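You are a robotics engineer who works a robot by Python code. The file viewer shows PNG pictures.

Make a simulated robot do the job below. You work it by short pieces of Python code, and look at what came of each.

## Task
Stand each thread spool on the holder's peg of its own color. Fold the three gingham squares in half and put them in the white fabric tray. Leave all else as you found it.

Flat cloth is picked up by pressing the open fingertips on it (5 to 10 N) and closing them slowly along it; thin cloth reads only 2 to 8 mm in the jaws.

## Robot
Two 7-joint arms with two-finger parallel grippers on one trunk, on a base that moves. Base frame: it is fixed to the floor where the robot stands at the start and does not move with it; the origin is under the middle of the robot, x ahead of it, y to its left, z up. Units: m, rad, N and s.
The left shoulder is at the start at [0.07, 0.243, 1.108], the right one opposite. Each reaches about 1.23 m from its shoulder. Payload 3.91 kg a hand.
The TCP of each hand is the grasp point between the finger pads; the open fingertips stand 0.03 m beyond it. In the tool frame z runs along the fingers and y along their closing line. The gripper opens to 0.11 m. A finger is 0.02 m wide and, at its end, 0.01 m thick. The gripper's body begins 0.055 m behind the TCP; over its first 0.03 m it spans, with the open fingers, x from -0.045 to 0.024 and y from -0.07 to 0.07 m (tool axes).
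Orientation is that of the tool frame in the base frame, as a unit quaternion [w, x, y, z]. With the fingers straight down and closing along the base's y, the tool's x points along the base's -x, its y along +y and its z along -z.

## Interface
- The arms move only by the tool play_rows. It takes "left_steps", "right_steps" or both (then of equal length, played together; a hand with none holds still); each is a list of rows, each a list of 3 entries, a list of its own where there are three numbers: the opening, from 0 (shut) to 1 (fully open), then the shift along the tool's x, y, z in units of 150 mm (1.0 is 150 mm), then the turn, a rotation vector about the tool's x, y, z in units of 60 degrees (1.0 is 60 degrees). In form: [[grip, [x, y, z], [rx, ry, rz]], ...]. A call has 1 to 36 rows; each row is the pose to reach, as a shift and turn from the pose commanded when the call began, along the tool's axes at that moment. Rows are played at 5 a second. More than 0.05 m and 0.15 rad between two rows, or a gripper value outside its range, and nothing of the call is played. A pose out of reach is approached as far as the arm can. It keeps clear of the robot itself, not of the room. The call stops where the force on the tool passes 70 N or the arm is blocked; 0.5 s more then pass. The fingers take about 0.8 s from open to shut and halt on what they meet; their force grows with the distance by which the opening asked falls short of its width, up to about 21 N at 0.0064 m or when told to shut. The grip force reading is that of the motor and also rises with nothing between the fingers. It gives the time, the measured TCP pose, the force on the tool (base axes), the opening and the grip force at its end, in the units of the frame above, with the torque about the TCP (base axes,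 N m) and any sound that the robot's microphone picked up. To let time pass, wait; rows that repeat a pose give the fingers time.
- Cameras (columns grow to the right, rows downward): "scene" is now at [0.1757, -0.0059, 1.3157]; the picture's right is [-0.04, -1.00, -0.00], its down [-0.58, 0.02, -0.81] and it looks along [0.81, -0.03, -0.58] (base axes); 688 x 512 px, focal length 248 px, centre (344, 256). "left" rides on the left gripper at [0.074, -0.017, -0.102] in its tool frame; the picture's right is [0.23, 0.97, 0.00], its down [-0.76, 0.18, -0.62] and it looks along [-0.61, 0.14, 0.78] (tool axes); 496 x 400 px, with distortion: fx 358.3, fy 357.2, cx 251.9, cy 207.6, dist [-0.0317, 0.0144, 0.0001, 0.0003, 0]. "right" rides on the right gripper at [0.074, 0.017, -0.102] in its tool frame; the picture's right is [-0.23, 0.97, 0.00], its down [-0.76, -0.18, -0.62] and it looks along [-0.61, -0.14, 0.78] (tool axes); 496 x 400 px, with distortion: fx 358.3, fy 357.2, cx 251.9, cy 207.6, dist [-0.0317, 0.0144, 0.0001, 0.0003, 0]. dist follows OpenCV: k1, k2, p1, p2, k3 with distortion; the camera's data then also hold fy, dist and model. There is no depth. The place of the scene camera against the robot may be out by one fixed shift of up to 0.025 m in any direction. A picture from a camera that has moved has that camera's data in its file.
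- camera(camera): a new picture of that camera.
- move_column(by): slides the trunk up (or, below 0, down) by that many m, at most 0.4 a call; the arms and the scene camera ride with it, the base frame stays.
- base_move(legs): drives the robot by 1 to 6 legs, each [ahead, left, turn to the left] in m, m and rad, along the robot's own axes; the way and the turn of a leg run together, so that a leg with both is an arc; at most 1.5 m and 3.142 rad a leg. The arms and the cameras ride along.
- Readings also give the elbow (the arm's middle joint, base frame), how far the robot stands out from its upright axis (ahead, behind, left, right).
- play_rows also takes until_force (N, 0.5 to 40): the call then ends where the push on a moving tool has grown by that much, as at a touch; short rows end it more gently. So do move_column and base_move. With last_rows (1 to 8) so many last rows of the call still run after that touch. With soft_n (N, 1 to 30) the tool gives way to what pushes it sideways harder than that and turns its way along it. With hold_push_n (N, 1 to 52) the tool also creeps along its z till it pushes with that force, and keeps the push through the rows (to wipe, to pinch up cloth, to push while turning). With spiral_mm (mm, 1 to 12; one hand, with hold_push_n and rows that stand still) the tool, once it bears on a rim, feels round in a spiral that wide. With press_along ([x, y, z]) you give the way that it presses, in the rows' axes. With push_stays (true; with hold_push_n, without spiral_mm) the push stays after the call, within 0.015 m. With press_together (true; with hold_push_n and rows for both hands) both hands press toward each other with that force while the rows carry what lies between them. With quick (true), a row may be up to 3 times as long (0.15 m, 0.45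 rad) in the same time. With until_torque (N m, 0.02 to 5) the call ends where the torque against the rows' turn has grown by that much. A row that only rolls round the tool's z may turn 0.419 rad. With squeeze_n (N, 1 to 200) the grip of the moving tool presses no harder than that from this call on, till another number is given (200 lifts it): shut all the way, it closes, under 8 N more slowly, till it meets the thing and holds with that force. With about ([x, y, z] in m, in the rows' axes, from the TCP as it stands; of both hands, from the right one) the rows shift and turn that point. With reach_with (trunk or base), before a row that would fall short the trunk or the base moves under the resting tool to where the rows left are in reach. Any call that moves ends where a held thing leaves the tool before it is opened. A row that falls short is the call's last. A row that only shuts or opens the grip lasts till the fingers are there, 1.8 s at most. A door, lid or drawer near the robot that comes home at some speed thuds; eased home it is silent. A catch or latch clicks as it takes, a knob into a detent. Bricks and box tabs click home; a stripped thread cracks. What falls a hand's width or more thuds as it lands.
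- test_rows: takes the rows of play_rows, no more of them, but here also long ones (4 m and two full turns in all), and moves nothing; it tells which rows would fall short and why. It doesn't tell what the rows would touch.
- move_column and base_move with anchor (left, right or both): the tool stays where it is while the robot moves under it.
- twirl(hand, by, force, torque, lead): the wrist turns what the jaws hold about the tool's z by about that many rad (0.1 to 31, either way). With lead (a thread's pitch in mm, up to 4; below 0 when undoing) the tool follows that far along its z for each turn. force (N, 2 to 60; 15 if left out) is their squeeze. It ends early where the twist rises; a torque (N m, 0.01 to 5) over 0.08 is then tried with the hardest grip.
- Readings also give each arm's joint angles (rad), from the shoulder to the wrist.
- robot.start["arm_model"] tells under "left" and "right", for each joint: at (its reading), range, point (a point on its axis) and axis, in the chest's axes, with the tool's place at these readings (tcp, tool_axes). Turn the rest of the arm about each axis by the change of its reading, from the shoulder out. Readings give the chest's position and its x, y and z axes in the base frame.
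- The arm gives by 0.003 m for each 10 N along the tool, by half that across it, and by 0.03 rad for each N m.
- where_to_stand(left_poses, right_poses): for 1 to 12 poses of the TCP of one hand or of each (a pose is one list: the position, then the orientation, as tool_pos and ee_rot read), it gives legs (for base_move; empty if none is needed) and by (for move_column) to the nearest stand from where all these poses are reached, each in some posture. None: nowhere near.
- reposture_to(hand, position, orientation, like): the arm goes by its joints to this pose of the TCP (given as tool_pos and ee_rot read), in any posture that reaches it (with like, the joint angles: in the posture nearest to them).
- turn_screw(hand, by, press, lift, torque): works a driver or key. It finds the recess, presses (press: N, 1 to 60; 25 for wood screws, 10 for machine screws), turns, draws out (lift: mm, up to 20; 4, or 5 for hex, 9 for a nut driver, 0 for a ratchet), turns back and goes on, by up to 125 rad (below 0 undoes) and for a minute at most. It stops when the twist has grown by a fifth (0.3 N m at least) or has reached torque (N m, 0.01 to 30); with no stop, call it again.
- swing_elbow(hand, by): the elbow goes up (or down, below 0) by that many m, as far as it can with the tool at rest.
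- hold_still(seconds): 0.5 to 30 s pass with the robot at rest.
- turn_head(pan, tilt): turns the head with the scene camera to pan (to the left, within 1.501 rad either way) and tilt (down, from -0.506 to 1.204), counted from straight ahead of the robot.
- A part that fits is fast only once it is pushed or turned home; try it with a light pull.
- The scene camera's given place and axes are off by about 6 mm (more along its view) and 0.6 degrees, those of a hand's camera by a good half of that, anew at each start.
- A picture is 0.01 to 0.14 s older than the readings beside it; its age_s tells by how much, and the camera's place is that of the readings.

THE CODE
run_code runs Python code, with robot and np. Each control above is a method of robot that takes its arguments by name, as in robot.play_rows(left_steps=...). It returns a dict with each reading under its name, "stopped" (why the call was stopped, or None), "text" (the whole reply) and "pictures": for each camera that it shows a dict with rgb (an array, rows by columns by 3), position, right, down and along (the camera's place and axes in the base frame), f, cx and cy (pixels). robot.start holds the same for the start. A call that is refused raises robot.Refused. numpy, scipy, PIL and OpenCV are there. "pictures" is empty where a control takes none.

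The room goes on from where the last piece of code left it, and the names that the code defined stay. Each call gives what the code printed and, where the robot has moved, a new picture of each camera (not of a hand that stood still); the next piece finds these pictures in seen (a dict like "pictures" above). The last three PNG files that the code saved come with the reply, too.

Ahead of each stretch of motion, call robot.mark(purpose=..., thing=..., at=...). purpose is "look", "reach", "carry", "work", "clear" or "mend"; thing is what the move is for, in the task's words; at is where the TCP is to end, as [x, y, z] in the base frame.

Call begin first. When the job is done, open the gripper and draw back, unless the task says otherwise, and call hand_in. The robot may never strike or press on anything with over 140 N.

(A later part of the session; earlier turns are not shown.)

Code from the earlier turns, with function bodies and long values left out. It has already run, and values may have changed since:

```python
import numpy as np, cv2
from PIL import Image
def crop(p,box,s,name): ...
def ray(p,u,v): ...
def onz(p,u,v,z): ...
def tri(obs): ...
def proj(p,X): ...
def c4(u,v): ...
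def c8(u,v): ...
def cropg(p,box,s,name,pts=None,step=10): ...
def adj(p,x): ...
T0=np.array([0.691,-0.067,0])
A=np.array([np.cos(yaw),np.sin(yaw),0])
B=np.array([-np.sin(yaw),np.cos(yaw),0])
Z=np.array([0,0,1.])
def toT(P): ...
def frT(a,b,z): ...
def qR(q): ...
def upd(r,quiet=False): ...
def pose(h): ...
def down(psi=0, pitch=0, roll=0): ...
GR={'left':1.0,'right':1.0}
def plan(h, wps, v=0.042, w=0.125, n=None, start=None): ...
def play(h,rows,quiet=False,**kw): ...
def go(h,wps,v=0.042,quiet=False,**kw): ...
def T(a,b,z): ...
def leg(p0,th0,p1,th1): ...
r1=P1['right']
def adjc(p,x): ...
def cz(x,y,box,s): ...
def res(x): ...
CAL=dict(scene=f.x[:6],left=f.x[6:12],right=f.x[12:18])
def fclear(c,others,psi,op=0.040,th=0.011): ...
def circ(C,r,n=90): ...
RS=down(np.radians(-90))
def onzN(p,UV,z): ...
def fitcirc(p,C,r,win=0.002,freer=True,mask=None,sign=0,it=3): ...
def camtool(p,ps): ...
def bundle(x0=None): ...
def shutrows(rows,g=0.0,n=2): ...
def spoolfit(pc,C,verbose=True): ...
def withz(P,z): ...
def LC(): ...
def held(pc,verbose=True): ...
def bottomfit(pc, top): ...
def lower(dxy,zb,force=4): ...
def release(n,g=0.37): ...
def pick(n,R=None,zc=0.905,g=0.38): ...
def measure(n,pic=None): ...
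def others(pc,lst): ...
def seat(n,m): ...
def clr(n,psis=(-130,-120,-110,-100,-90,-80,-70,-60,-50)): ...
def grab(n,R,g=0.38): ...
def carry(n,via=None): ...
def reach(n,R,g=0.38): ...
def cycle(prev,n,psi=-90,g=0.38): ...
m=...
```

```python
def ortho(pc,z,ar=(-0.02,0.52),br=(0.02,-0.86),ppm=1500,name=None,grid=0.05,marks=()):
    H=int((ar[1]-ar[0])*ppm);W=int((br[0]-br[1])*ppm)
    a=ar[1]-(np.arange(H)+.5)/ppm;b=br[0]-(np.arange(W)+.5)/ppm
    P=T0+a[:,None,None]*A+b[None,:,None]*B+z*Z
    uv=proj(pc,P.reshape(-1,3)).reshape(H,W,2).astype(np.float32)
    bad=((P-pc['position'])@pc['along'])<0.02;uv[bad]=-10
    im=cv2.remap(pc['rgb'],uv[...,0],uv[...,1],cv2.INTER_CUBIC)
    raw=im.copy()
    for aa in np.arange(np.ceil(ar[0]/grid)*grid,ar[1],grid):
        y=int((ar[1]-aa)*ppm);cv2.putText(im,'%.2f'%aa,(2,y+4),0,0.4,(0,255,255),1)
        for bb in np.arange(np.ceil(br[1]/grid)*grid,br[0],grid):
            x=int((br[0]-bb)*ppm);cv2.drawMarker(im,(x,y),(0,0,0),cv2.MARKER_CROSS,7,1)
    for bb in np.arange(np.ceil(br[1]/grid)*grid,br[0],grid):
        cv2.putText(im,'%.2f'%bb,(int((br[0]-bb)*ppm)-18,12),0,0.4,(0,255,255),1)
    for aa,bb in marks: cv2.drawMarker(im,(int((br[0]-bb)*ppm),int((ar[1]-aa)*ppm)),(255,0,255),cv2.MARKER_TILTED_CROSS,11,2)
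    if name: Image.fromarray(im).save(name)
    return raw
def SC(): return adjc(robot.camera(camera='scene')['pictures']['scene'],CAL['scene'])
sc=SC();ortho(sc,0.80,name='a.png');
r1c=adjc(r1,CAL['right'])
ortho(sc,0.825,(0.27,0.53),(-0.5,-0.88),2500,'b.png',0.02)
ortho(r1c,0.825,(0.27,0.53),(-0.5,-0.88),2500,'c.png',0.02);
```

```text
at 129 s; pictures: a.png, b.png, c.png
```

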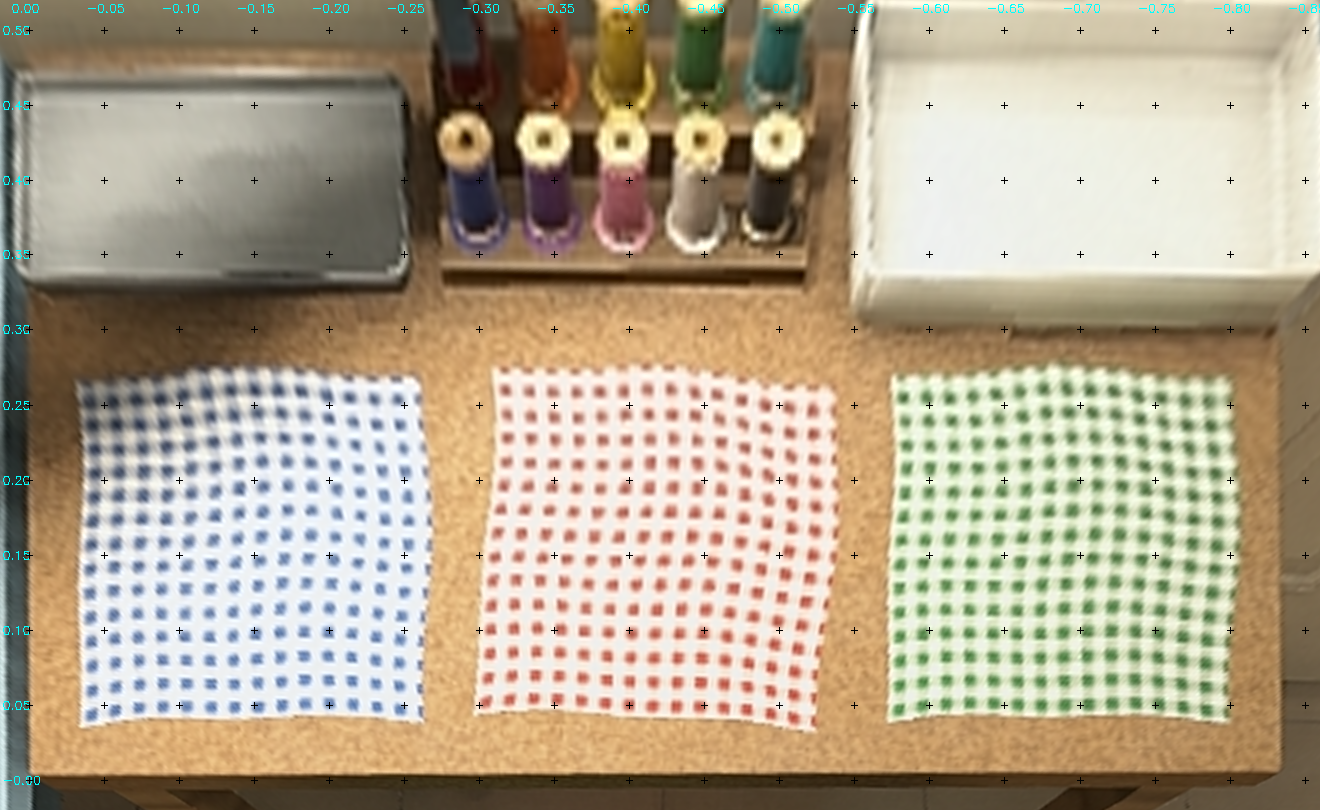

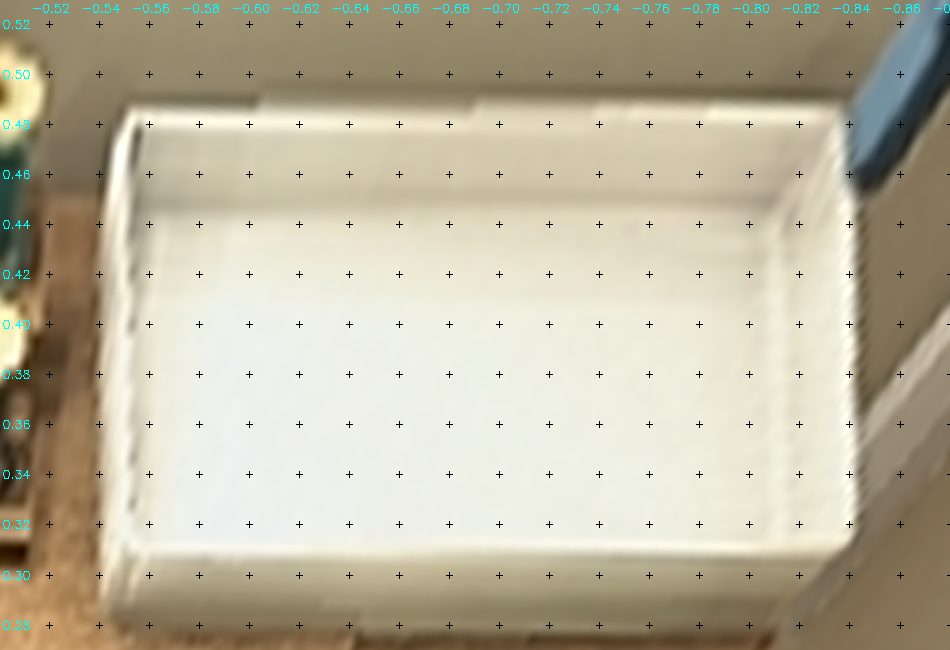

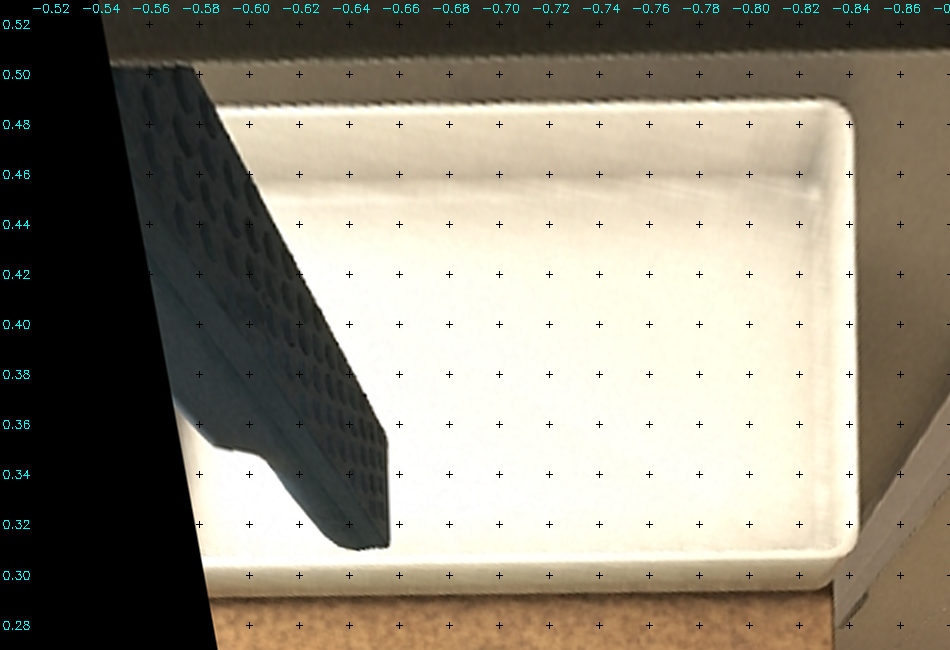

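```python
def plan2(wl,wr,v=0.036,n=None,sl=None,sr=None):
    N=n or max(len(plan('left',wl,v,start=sl)),len(plan('right',wr,v,start=sr)))
    return plan('left',wl,v,n=N,start=sl),plan('right',wr,v,n=N,start=sr)
def play2(rl,rr,quiet=False,**kw):
    r=robot.play_rows(left_steps=rl,right_steps=rr,**kw);GR['left']=rl[-1][0];GR['right']=rr[-1][0];return upd(r,quiet)
def rowsto(h,lst):
    p0,R0=pose(h)
    return [[g,(R0.inv().apply(p-p0)/0.15).tolist(),((R0.inv()*R).as_rotvec()/(np.pi/3)).tolist()] for p,R,g in lst]
RT=down(np.radians(-90),np.radians(35))
print(RT.apply([0,0,1])@A,RT.apply([0,0,1])[2])
HS=0.095
def tipT(a,b,z,R): return T(a,b,z)-R.apply([0,0,0.03])
for bc in (-0.688,-0.418,-0.149):
    seq=[(0.155,bc,0.90,RS),(0.155,bc,0.80,RS),(0.155,bc,0.95,RS),(0.2,-0.694,0.95,RS),(0.45,-0.694,0.92,RT),(0.36,-0.694,0.81,RT)]
    L_=[(withz(pose('left')[0],0.95),RS,0.4)]+[(tipT(a,b+HS,z,R),R,0.4) for a,b,z,R in seq]
    R_=[(pose('right')[0],RS,0.4)]+[(tipT(a,b-HS,z,R),R,0.4) for a,b,z,R in seq]
    print(bc,robot.test_rows(left_steps=rowsto('left',L_),right_steps=rowsto('right',R_))['text'])
```

```text
0.5735764363510462 -0.8191520442889919
-0.688 every row is in reach
-0.418 every row is in reach
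-0.149 every row is in reach
at 129 s; pictures: scene
```

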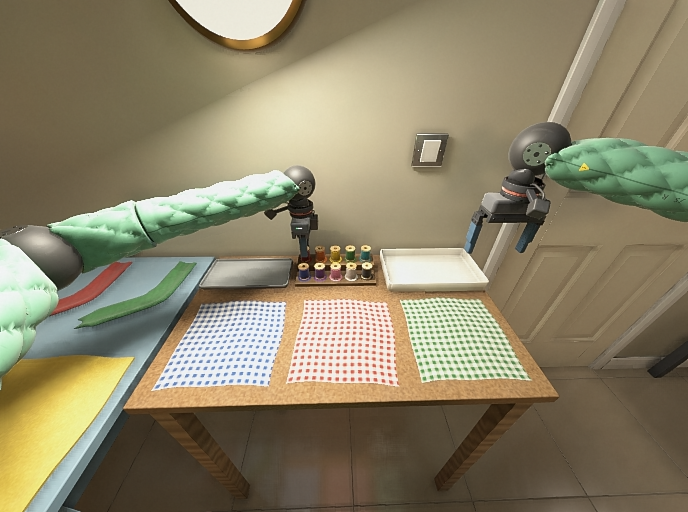

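```python
HS=0.092;GO=0.45
release('red')
pl,_=pose('left');pr,Rr=pose('right')
tl=T(0.1545,-0.688+HS,0.86);tr=T(0.1545,-0.688-HS,0.86)
wl=[(withz(pl,0.915),RS,0.37,0.5),(T(0.39,-0.325,0.94),RS,0.4,0.6),(withz(tl,0.905)+0.05*A+0.05*B,RS,GO),(withz(tl,0.875),RS,GO,0.6),(tl,RS,GO,0.4)]
wr=[(withz(tr,0.93)+0.02*A-0.012*B,down(np.radians(-75)),0.6),(withz(tr,0.88),RS,GO,0.5),(tr,RS,GO,0.3)]
rl,rr=plan2(wl,wr);print(len(rl),robot.test_rows(left_steps=rl,right_steps=rr)['text'])
robot.mark(purpose='reach',thing='green gingham square',at=withz(tl,0.831).tolist())
r=play2(rl,rr);print(r['left_joint angles'],r['right_joint angles'])
```

```text
20 every row is in reach
stopped: None t 134.9
  left T [ 0.1544 -0.5957  0.8607] F [0.0, -0.2, 0.0] w 0.0501 gf 0.1
  right T [ 0.1539 -0.7791  0.8615] F [-0.2, -0.1, 0.3] w 0.051 gf 0.0
[1.412, 0.194, -1.517, 1.932, 1.426, -1.644, 0.143] [1.494, 1.318, -1.597, 2.274, -1.658, 1.508, -0.604]
at 135 s; pictures: scene, right, left
```

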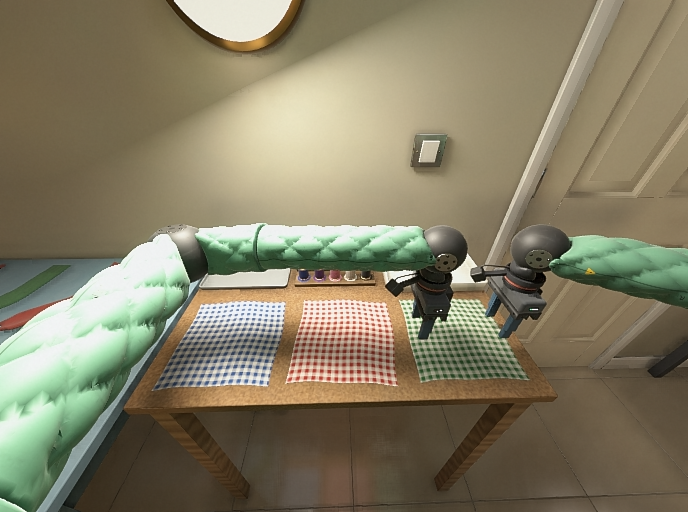

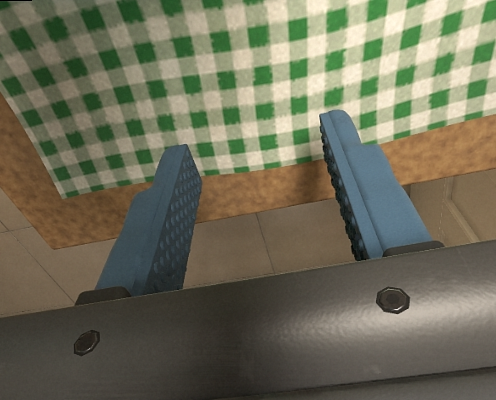

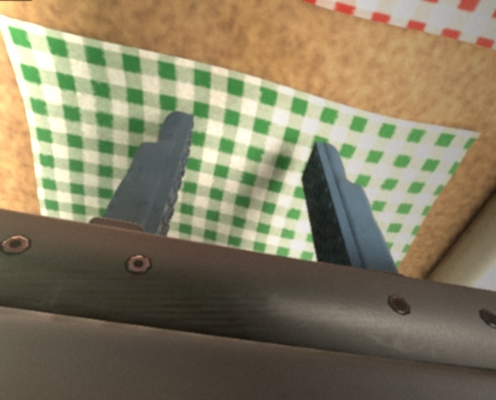

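```python
def RC(): return adjc(seen['right'],CAL['right'])
mk=[toT(pose(h)[0])[:2] for h in ('left','right')]
ortho(LC(),0.801,(0.0,0.31),(-0.54,-0.84),2400,'a.png',0.02,mk)
ortho(RC(),0.801,(0.0,0.31),(-0.54,-0.84),2400,'b.png',0.02,mk)
print(toT(onz(LC(),0,21,0.801)),toT(onz(LC(),480,134,0.801)),toT(onz(RC(),62,199,0.801)))
# finger corners in right camera
pr=pose('right');rt=adjc(camtool(seen['right'],pr),CAL['right'])
w=0.051/2+0.001
cropg(seen['right'],(130,90,400,220),4,'c.png',proj(rt,[[0.0096,-w,0.03],[0.0096,w,0.03],[-0.0096,-w,0.03],[-0.0096,w,0.03]]))
```

```text
[ 0.0391 -0.5761  0.801 ] [ 0.2705 -0.5774  0.801 ] [ 0.0314 -0.8041  0.801 ]
at 135 s; pictures: a.png, b.png, c.png
```

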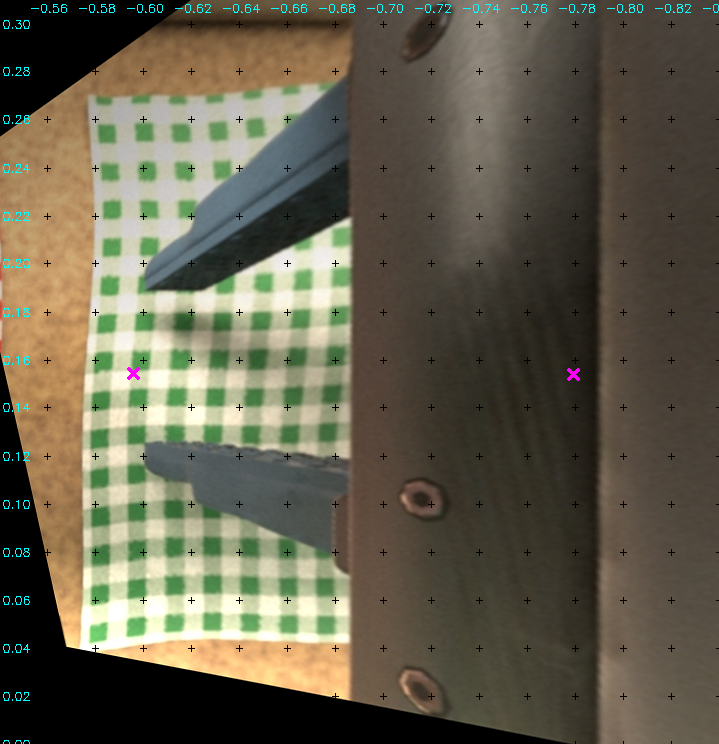

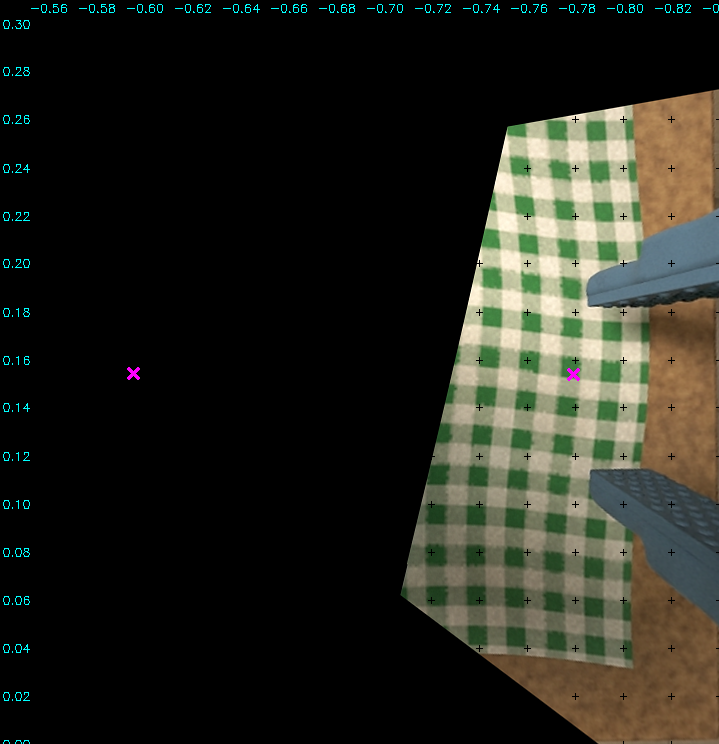

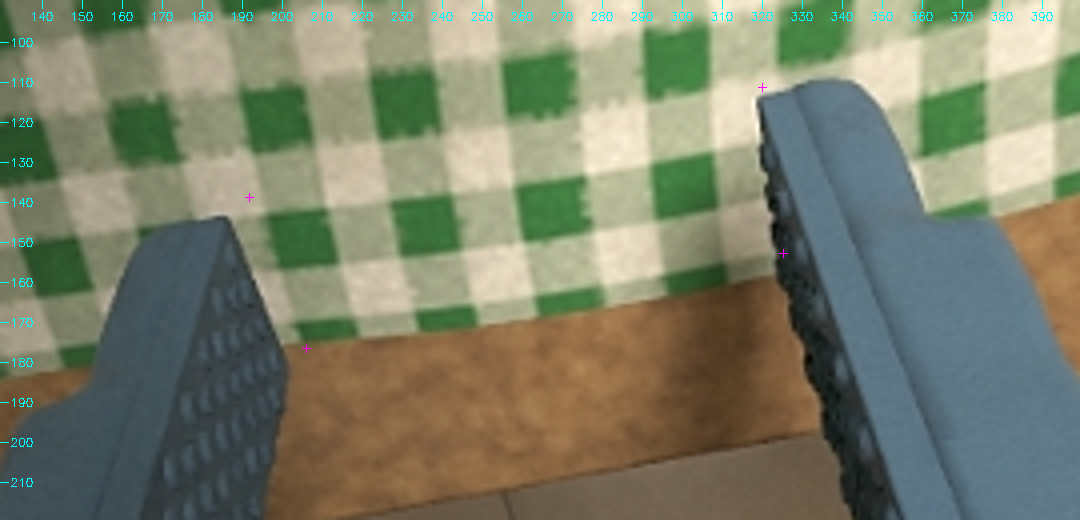

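```python
tl=T(0.1555,-0.690+HS,0.8355);tr=T(0.154,-0.690-HS,0.8355)
rl,rr=plan2([(tl,RS,GO)],[(tr,RS,GO)],v=0.012)
r=play2(rl,rr,squeeze_n=200)
def pinch(name,g0=GO,F=7):
    robot.mark(purpose='work',thing=name,at=withz(pose('left')[0],0.831).tolist())
    gs=[g0]*3+list(np.linspace(g0,0,9)[1:])+[0]
    rows=[[float(g),[0,0,0],[0,0,0]] for g in gs]
    return play2(rows,rows,hold_push_n=F)
r=pinch('green gingham square');print(r['text'][:700])
```

```text
stopped: None t 136.4
  left T [ 0.1556 -0.5985  0.8358] F [0.3, -0.2, 0.1] w 0.0501 gf 0.1
  right T [ 0.1537 -0.782   0.8358] F [-0.3, 0.1, 0.3] w 0.051 gf 0.1
stopped: stopped in row 6 (left hand): the held thing left the tool; the commanded pose is now the measured one t 138.7
  left T [ 0.1557 -0.5981  0.8313] F [0.1, -0.4, 2.1] w 0.0288 gf 0.2
  right T [ 0.1534 -0.782   0.8316] F [-0.6, -0.2, 0.6] w 0.0288 gf 0.1
clock: 138.7
left_tool_pos: [0.9383, -0.6334, 0.8313]
left_ee_rot: [-0.001, 0.649, 0.761, 0.001]
left_ft_force: [0.1, -0.4, 2.1]
left_mean force: [0.2, -0.53, 5.07]
left_ft_torque: [0.03, -0.03, -0.02]
left_gripper_width: 0.0288
left_grip_force: 0.2
left_joint angles: [1.382, 0.19, -1.545, 1.918, 1.386, -1.625, 0.14]
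left_elbow: [0.884, -0.133, 1.008]
right_tool_pos: [0.9648, -0.8154, 0.8316]
right_ee_rot: [0.001, 0.651, 0.759, 0.001]
right_ft_force: [-0.6, -0.2, 0.6]
right_mean force: [-0.9, 0.27, 4.59]
right_ft_torque: [0.04, -0.06, 0.01]
right_gripper_width: 0.0288
right_grip_force: 0.1
right_joint angles: [1.447, 1.319, -1.611, 2.267, -1.709, 1.464, -0.599]
right_elbow: [0.707, -1.244, 1
at 139 s; pictures: scene, right, left
```

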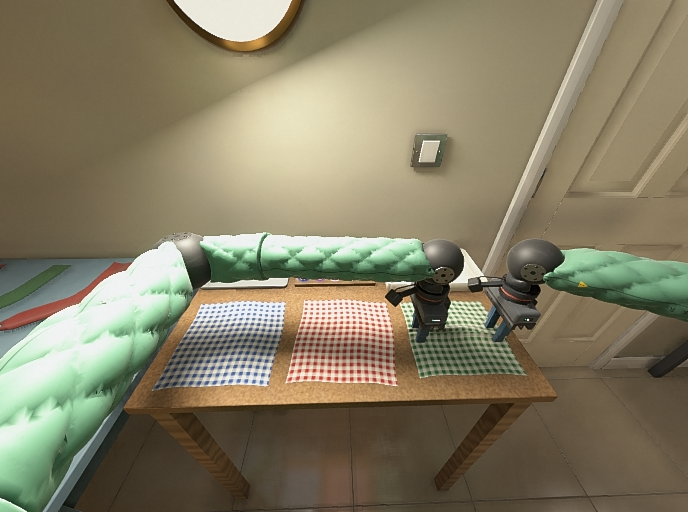

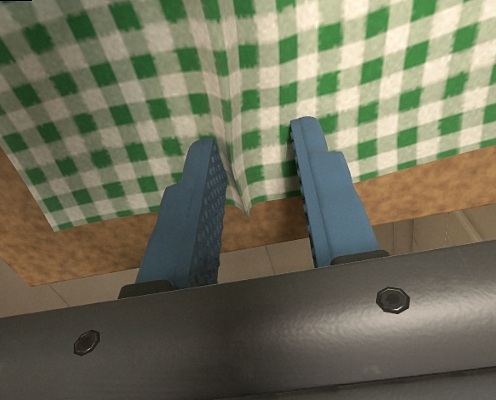

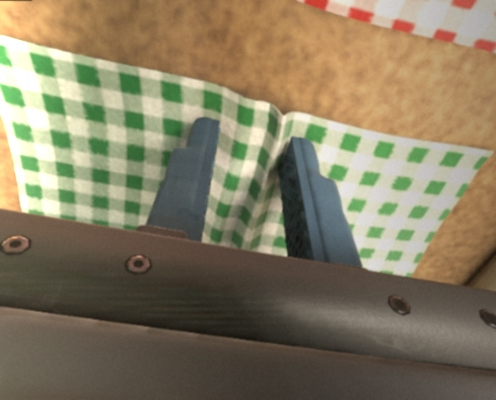

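```python
gs=[0.262]*2+list(np.linspace(0.262,0,6)[1:])+[0]
rows=[[float(g),[0,0,0],[0,0,0]] for g in gs]
r=play2(rows,rows,hold_push_n=7);print(r['left_mean force'],r['right_mean force'])
```

```text
stopped: None t 145.8
  left T [ 0.1555 -0.598   0.8312] F [0.0, -0.9, 6.9] w 0.0025 gf 20.9
  right T [ 0.1526 -0.7816  0.8313] F [-3.2, -1.2, 4.3] w 0.005 gf 3.6
[0.53, -0.79, 6.9] [-3.3, -1.43, 7.1]
at 146 s; pictures: scene, right, left
```

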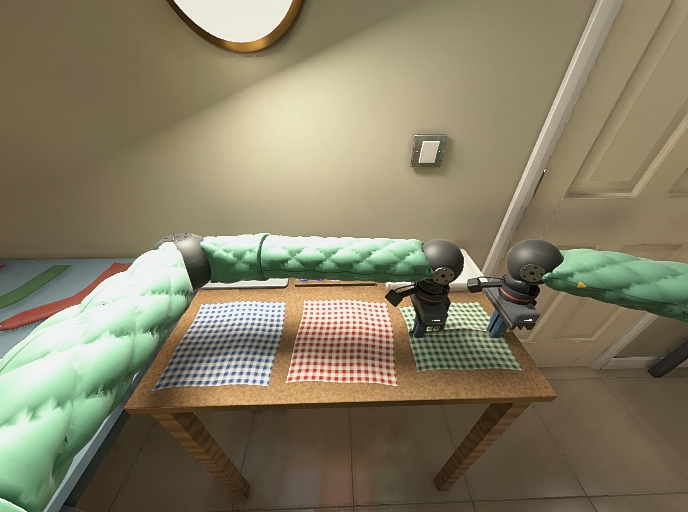

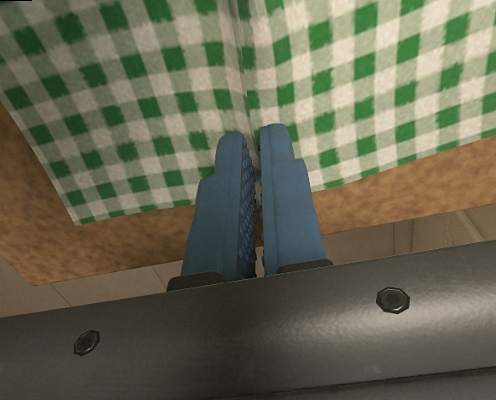

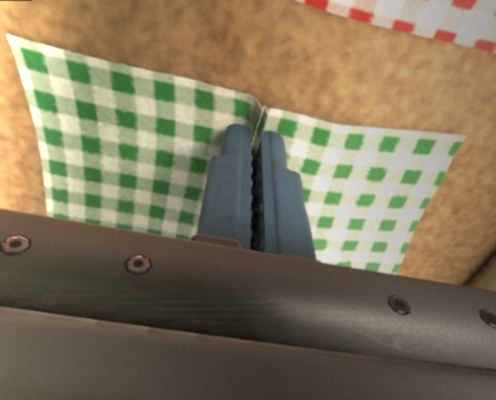

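```python
print(r['text'])
mk=[toT(pose(h)[0])[:2] for h in ('left','right')]
ortho(LC(),0.801,(0.0,0.31),(-0.54,-0.84),2400,'a.png',0.02,mk)
ortho(RC(),0.801,(0.0,0.31),(-0.54,-0.84),2400,'b.png',0.02,mk)
ortho(adjc(seen['scene'],CAL['scene']),0.801,(0.0,0.31),(-0.54,-0.84),2400,'c.png',0.02,mk);
```

```text
clock: 145.8
left_tool_pos: [0.9381, -0.6333, 0.8312]
left_ee_rot: [-0.001, 0.649, 0.76, 0.002]
left_ft_force: [0.0, -0.9, 6.9]
left_mean force: [0.53, -0.79, 6.9]
left_ft_torque: [0.04, -0.01, 0.0]
left_gripper_width: 0.0025
left_grip_force: 20.9
left_joint angles: [1.381, 0.19, -1.545, 1.916, 1.382, -1.625, 0.136]
left_elbow: [0.883, -0.134, 1.007]
right_tool_pos: [0.9639, -0.8151, 0.8313]
right_ee_rot: [0.001, 0.651, 0.759, -0.001]
right_ft_force: [-3.2, -1.2, 4.3]
right_mean force: [-3.3, -1.43, 7.1]
right_ft_torque: [-0.03, 0.08, -0.01]
right_gripper_width: 0.005
right_grip_force: 3.6
right_joint angles: [1.44, 1.316, -1.607, 2.265, -1.71, 1.47, -0.597]
right_elbow: [0.708, -1.243, 1.084]
left joints allow a turn about the tool's z of: [3.142, -2.967]
right joints allow a turn about the tool's z of: [3.491, -2.269]
trunk travel left (down, up): [-0.553, 0.387]
robot x, y, heading: [0.345, -0.5422, 0.167]
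stands out: [0.68, 0.27, 0.37, 0.84]
chest position: [0.3536, -0.5405, 1.107]
chest axes: [[0.9858, 0.1677, -0.0073], [-0.1676, 0.9858, 0.0039], [0.0078, -0.0026, 1.0]]
head pan, tilt: [-0.04, 0.613]
at 146 s; pictures: a.png, b.png, c.png
```

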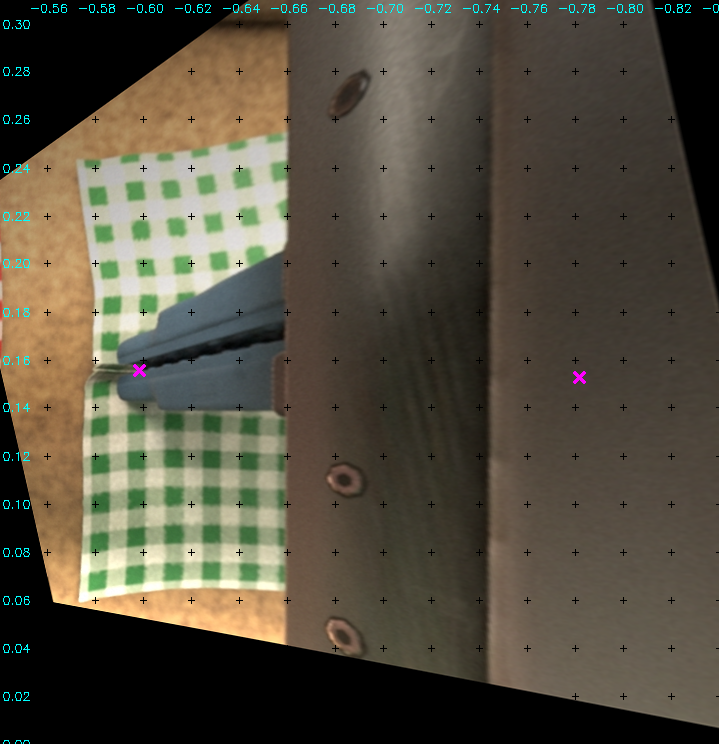

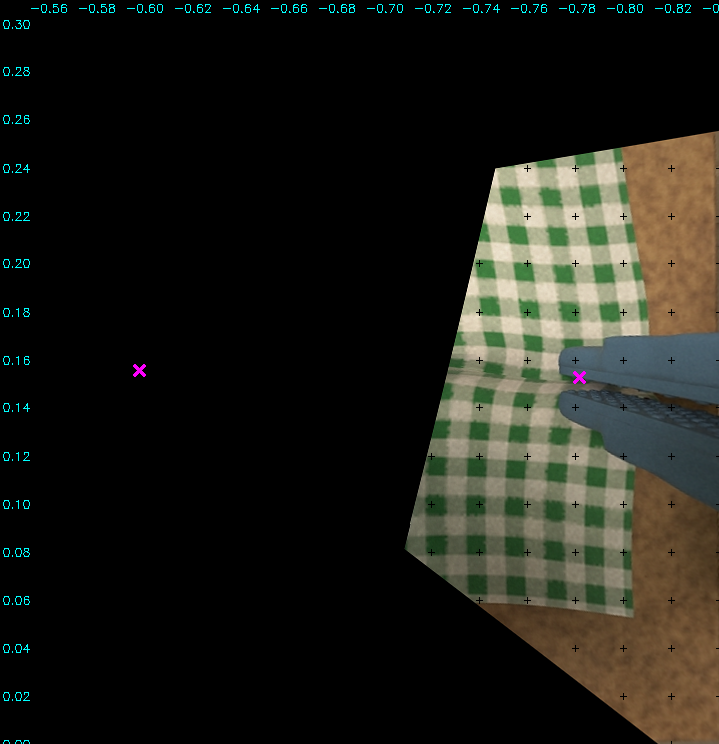

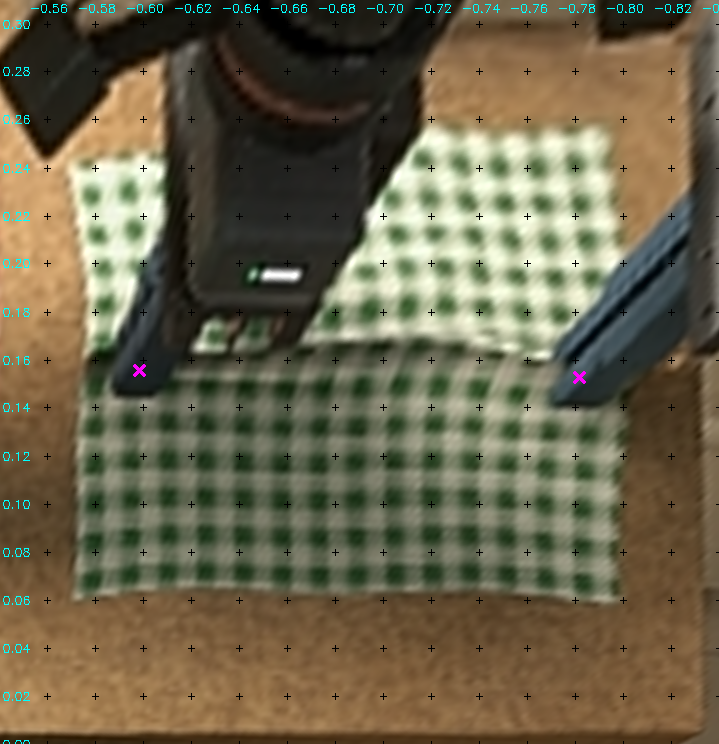

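```python
r=play('right',[[0.0,[0,0,0],[0,0,0]]],squeeze_n=200)
```

```text
stopped: None t 146.1
  left T [ 0.1555 -0.5981  0.8312] F [0.4, -0.5, 6.3] w 0.0025 gf 21.1
  right T [ 0.1526 -0.7816  0.8313] F [-3.2, -1.6, 5.0] w 0.005 gf 3.4
at 146 s; pictures: scene
```

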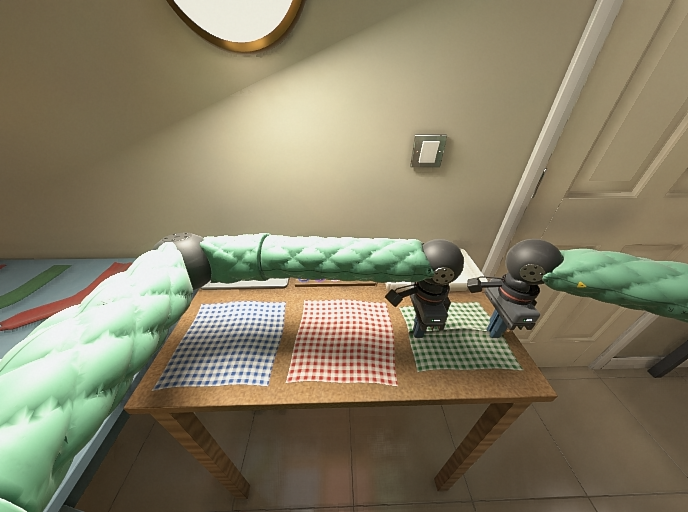

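```python
z3=[0,0,0]
r=play('right',[[0.075,z3,z3],[0.0,z3,z3],[0.0,z3,z3]])
```

```text
stopped: None t 147.8
  left T [ 0.1555 -0.5981  0.8312] F [-0.2, -0.4, 8.9] w 0.0025 gf 20.9
  right T [ 0.1527 -0.7819  0.8314] F [-0.2, -0.2, 1.7] w 0.002 gf 14.2
at 148 s; pictures: scene, right
```

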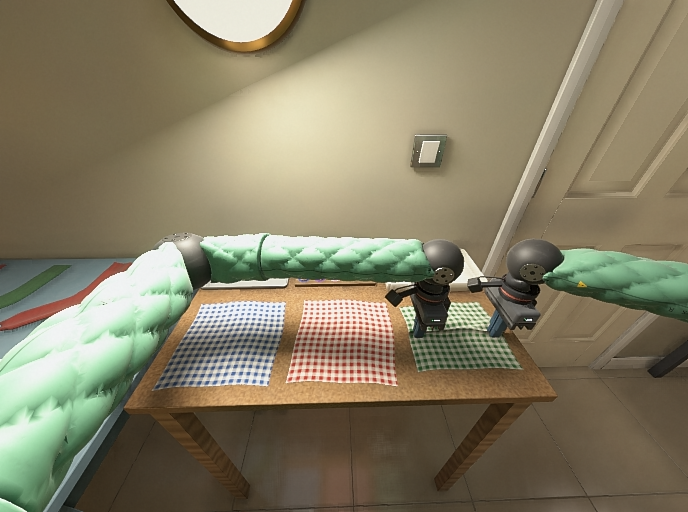

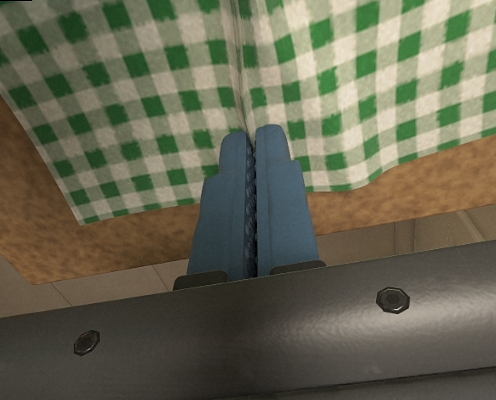

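```python
def RTt(deg): return down(np.radians(-90),np.radians(deg))
def both(seq,bc_hs=None,v=0.03,g=0.0,**kw):
    # seq: (a, bc, ztip, tilt, speed[, grip])
    wl=[(tipT(s[0],s[1]+HS,s[2],RTt(s[3])),RTt(s[3]),s[5] if len(s)>5 else g,s[4]) for s in seq]
    wr=[(tipT(s[0],s[1]-HS,s[2],RTt(s[3])),RTt(s[3]),s[5] if len(s)>5 else g,s[4]) for s in seq]
    rl,rr=plan2(wl,wr,v)
    t=robot.test_rows(left_steps=rl,right_steps=rr)['text']
    assert t.startswith('every'),t
    return play2(rl,rr,**kw)
robot.mark(purpose='work',thing='green gingham square',at=tipT(0.21,-0.692+HS,0.95,RTt(20)).tolist())
r=both([(0.154,-0.690,0.83,0,0.4),(0.156,-0.690,0.905,0,0.6),(0.21,-0.692,0.95,20,0.7)])
```

```text
stopped: None t 150.9
  left T [ 0.2003 -0.5998  0.9752] F [0.1, -0.5, -0.3] w 0.0025 gf 20.9
  right T [ 0.1992 -0.7842  0.9767] F [-0.3, 0.2, -0.1] w 0.002 gf 14.8
at 151 s; pictures: scene, right, left
```

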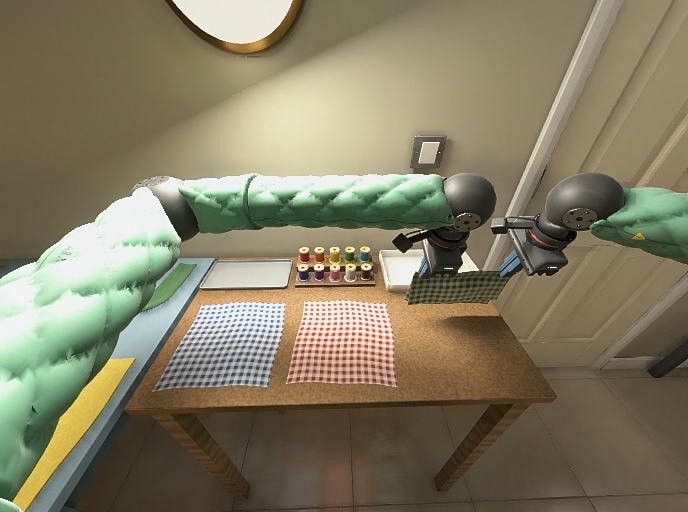

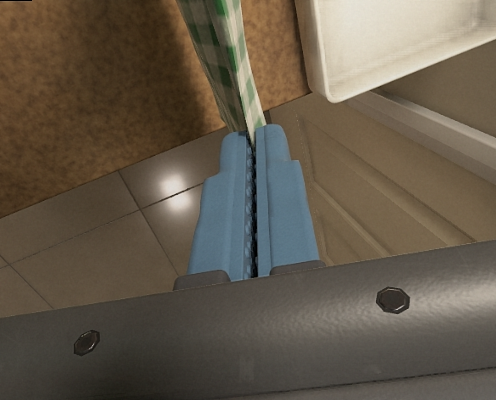

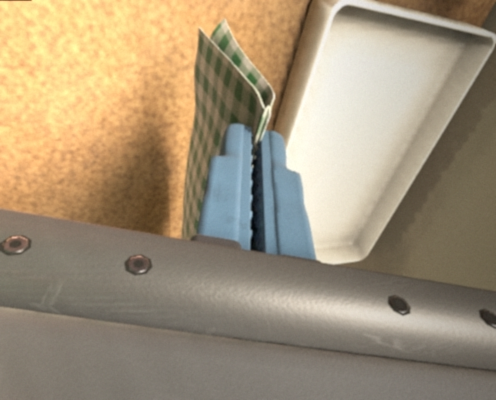

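```python
pc=LC();sc=adjc(seen['scene'],CAL['scene'])
cropg(sc,(390,245,530,320),8,'a.png');cropg(pc,(170,0,496,280),3,'b.png',None,20)
X,e=tri([(pc,199,29),(sc,408,304.5)]);print(toT(X),e)
def onb(pc,u,v,b):
    o,d=ray(pc,u,v);t=(b-toT(o)[1])/(d@B);return toT(o+t*d)
for u in [(199,29),(222,19),(273,97),(258,143)]: print(onb(pc,*u,toT(X)[1]))
ortho(pc,0.825,(0.27,0.53),(-0.5,-0.88),2500,'c.png',0.02);
```

```text
[ 0.2061 -0.5787  0.8514] [np.float64(4.7281063955767924e-05), np.float64(4.728106395565794e-05)]
[ 0.2061 -0.5787  0.8516]
[ 0.2305 -0.5787  0.8154]
[ 0.2162 -0.5787  0.9427]
[ 0.1952 -0.5787  0.9807]
at 151 s; pictures: a.png, b.png, c.png
```

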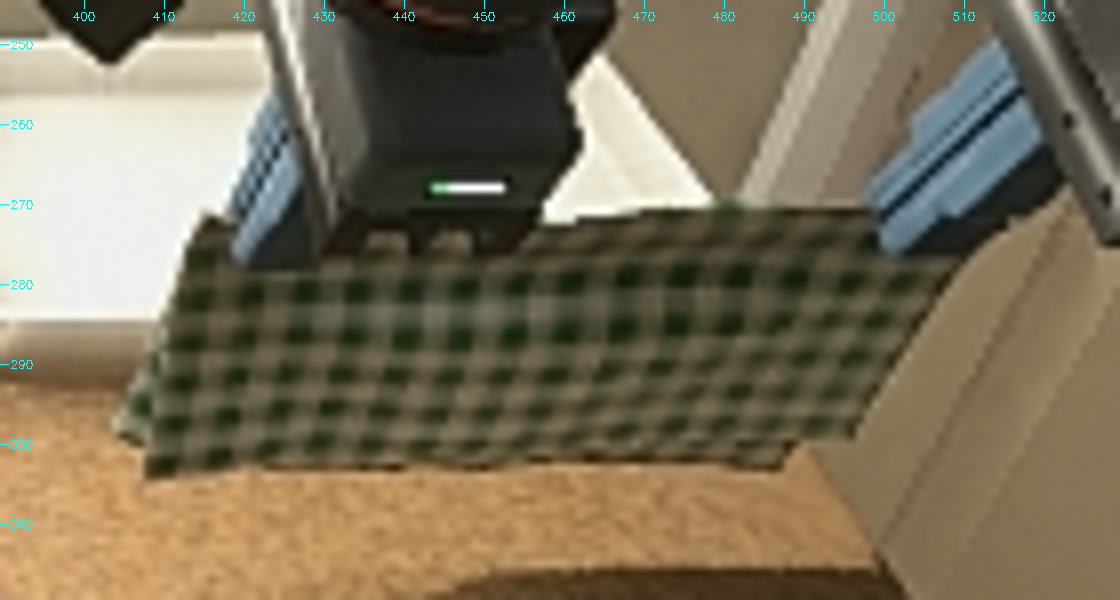

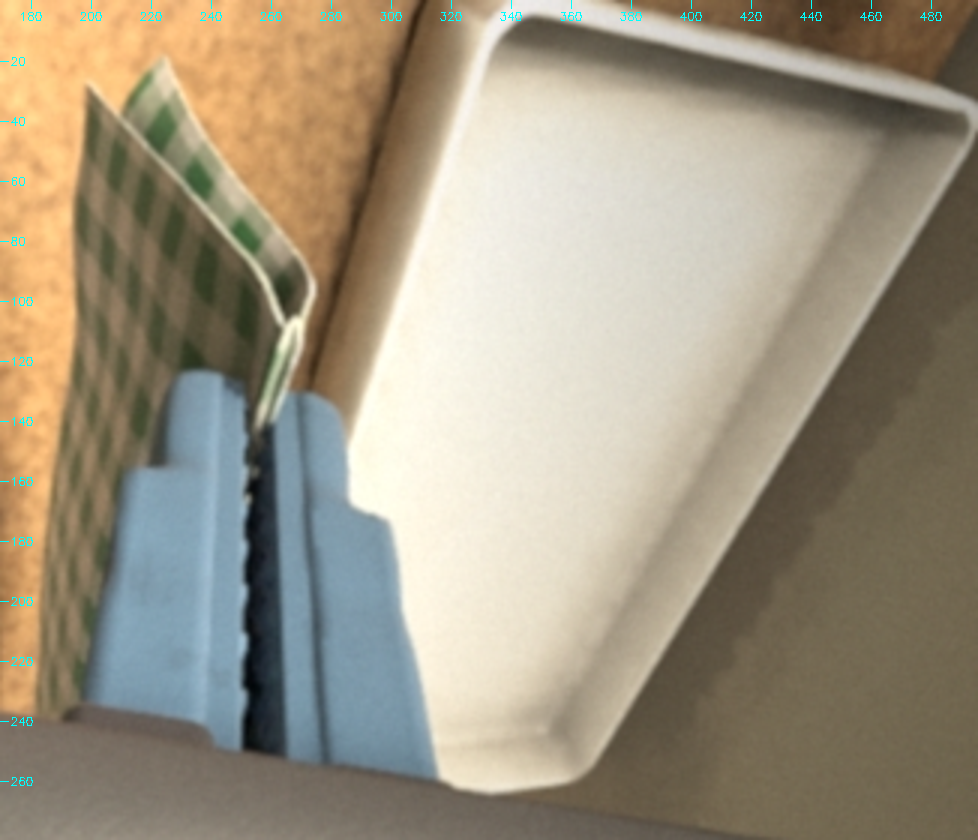

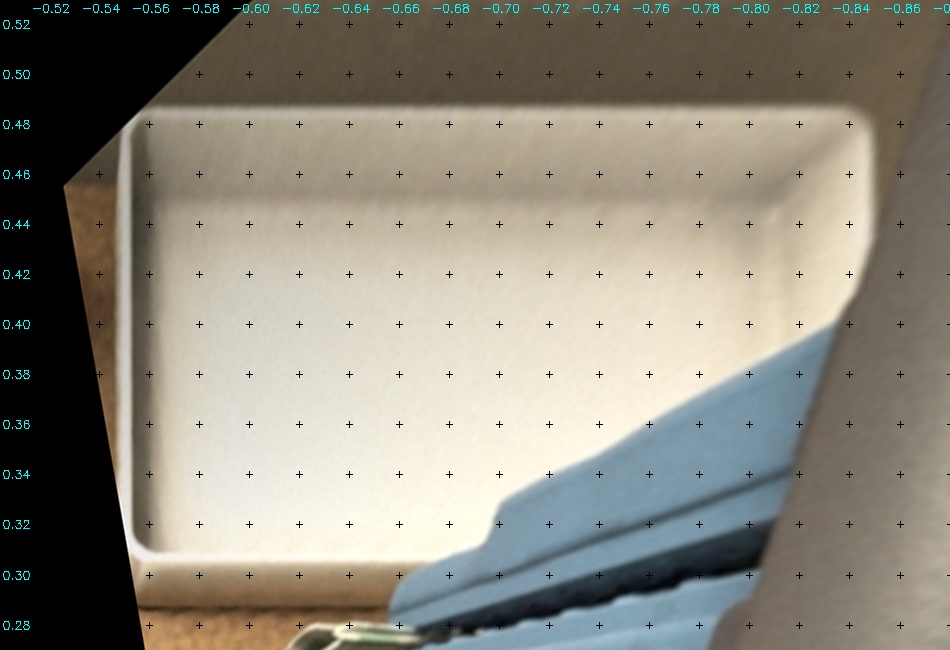

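```python
BC=-0.696
robot.mark(purpose='carry',thing='green gingham square',at=tipT(0.362,BC+HS,0.816,RTt(35)).tolist())
r=both([(0.33,BC,0.952,28,0.9),(0.425,BC,0.94,32,0.7),(0.451,BC,0.912,33,0.4)])
```

```text
stopped: None t 154.1
  left T [ 0.4344 -0.6039  0.9372] F [-0.1, -0.7, -0.1] w 0.0025 gf 21.0
  right T [ 0.4341 -0.7875  0.9369] F [-0.3, 0.0, 0.1] w 0.002 gf 14.8
at 154 s; pictures: scene, right, left
```

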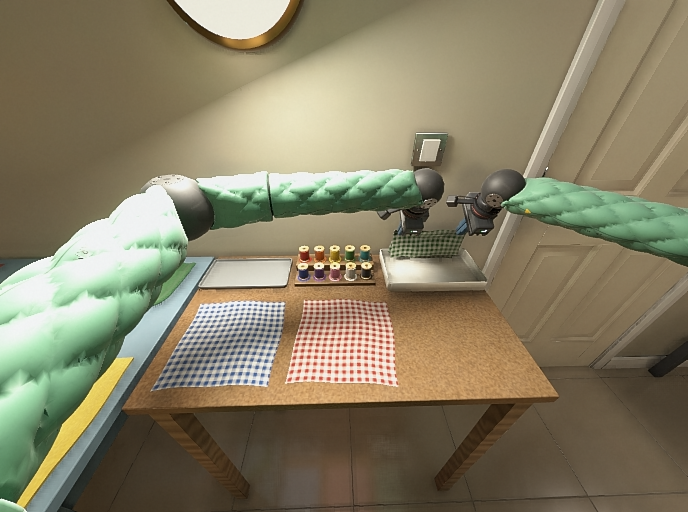

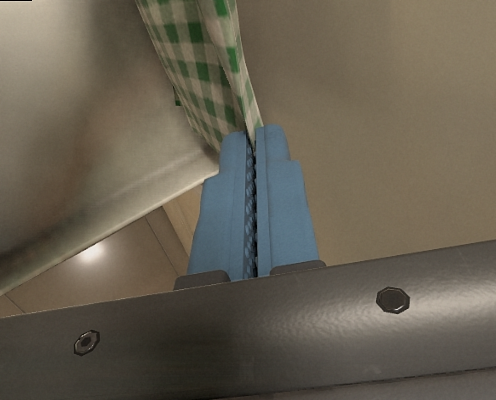

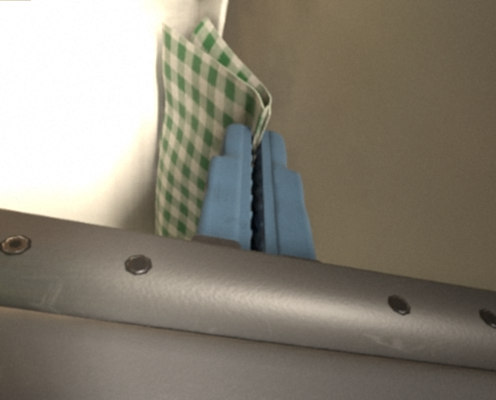

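```python
pc=LC();sc=adjc(seen['scene'],CAL['scene'])
cropg(sc,(370,215,500,295),8,'a.png');cropg(pc,(130,0,330,260),3,'b.png',None,20)
X,e=tri([(pc,164,23),(sc,389.5,258)]);print(toT(X),e)
def onzT(pc,u,v,z): return toT(onz(pc,u,v,z))
for u in [(164,23),(207,18)]: print(onzT(pc,*u,0.818),onzT(pc,*u,0.825))
print(onzT(RC(),176,104,0.812),onzT(RC(),218,160,0.818))
```

```text
[ 0.4492 -0.5805  0.8106] [np.float64(0.001833572650617998), np.float64(0.0018335726506179195)]
[ 0.446  -0.5806  0.818 ] [ 0.4431 -0.5789  0.825 ]
[ 0.4716 -0.5756  0.818 ] [ 0.4678 -0.5741  0.825 ]
[ 0.4515 -0.7912  0.812 ] [ 0.464  -0.8377  0.818 ]
at 154 s; pictures: a.png, b.png
```

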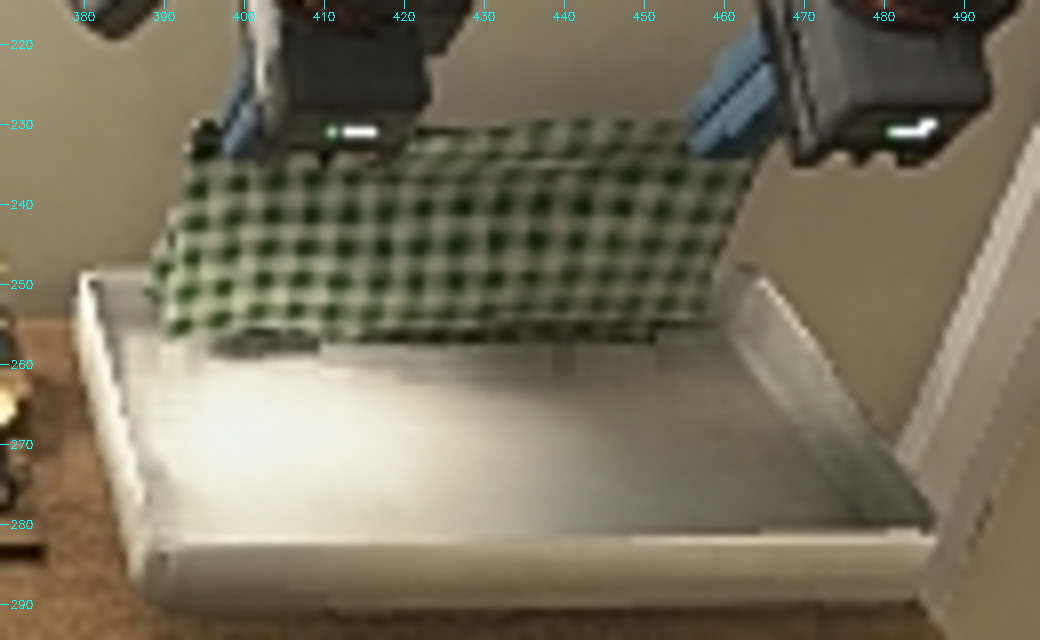

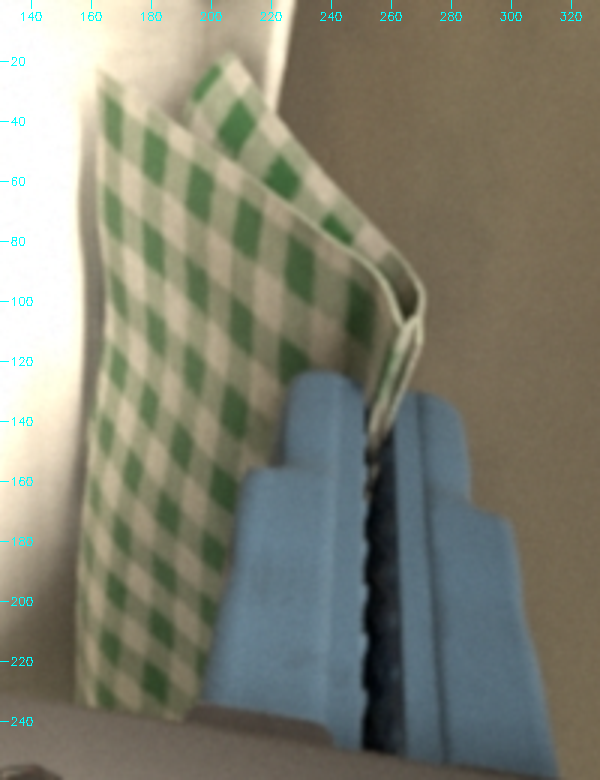

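```python
r=both([(0.451,BC,0.901,33,0.4),(0.427,BC,0.884,34,0.55),(0.396,BC,0.856,35,0.6),(0.371,BC,0.830,35,0.5),(0.357,BC,0.817,35,0.35)],v=0.024)
```

```text
stopped: None t 158.1
  left T [ 0.3397 -0.6039  0.8408] F [0.0, -0.8, -0.4] w 0.0025 gf 20.6
  right T [ 0.3396 -0.7885  0.8415] F [-0.2, 0.0, 0.2] w 0.002 gf 15.0
at 158 s; pictures: scene, right, left
```

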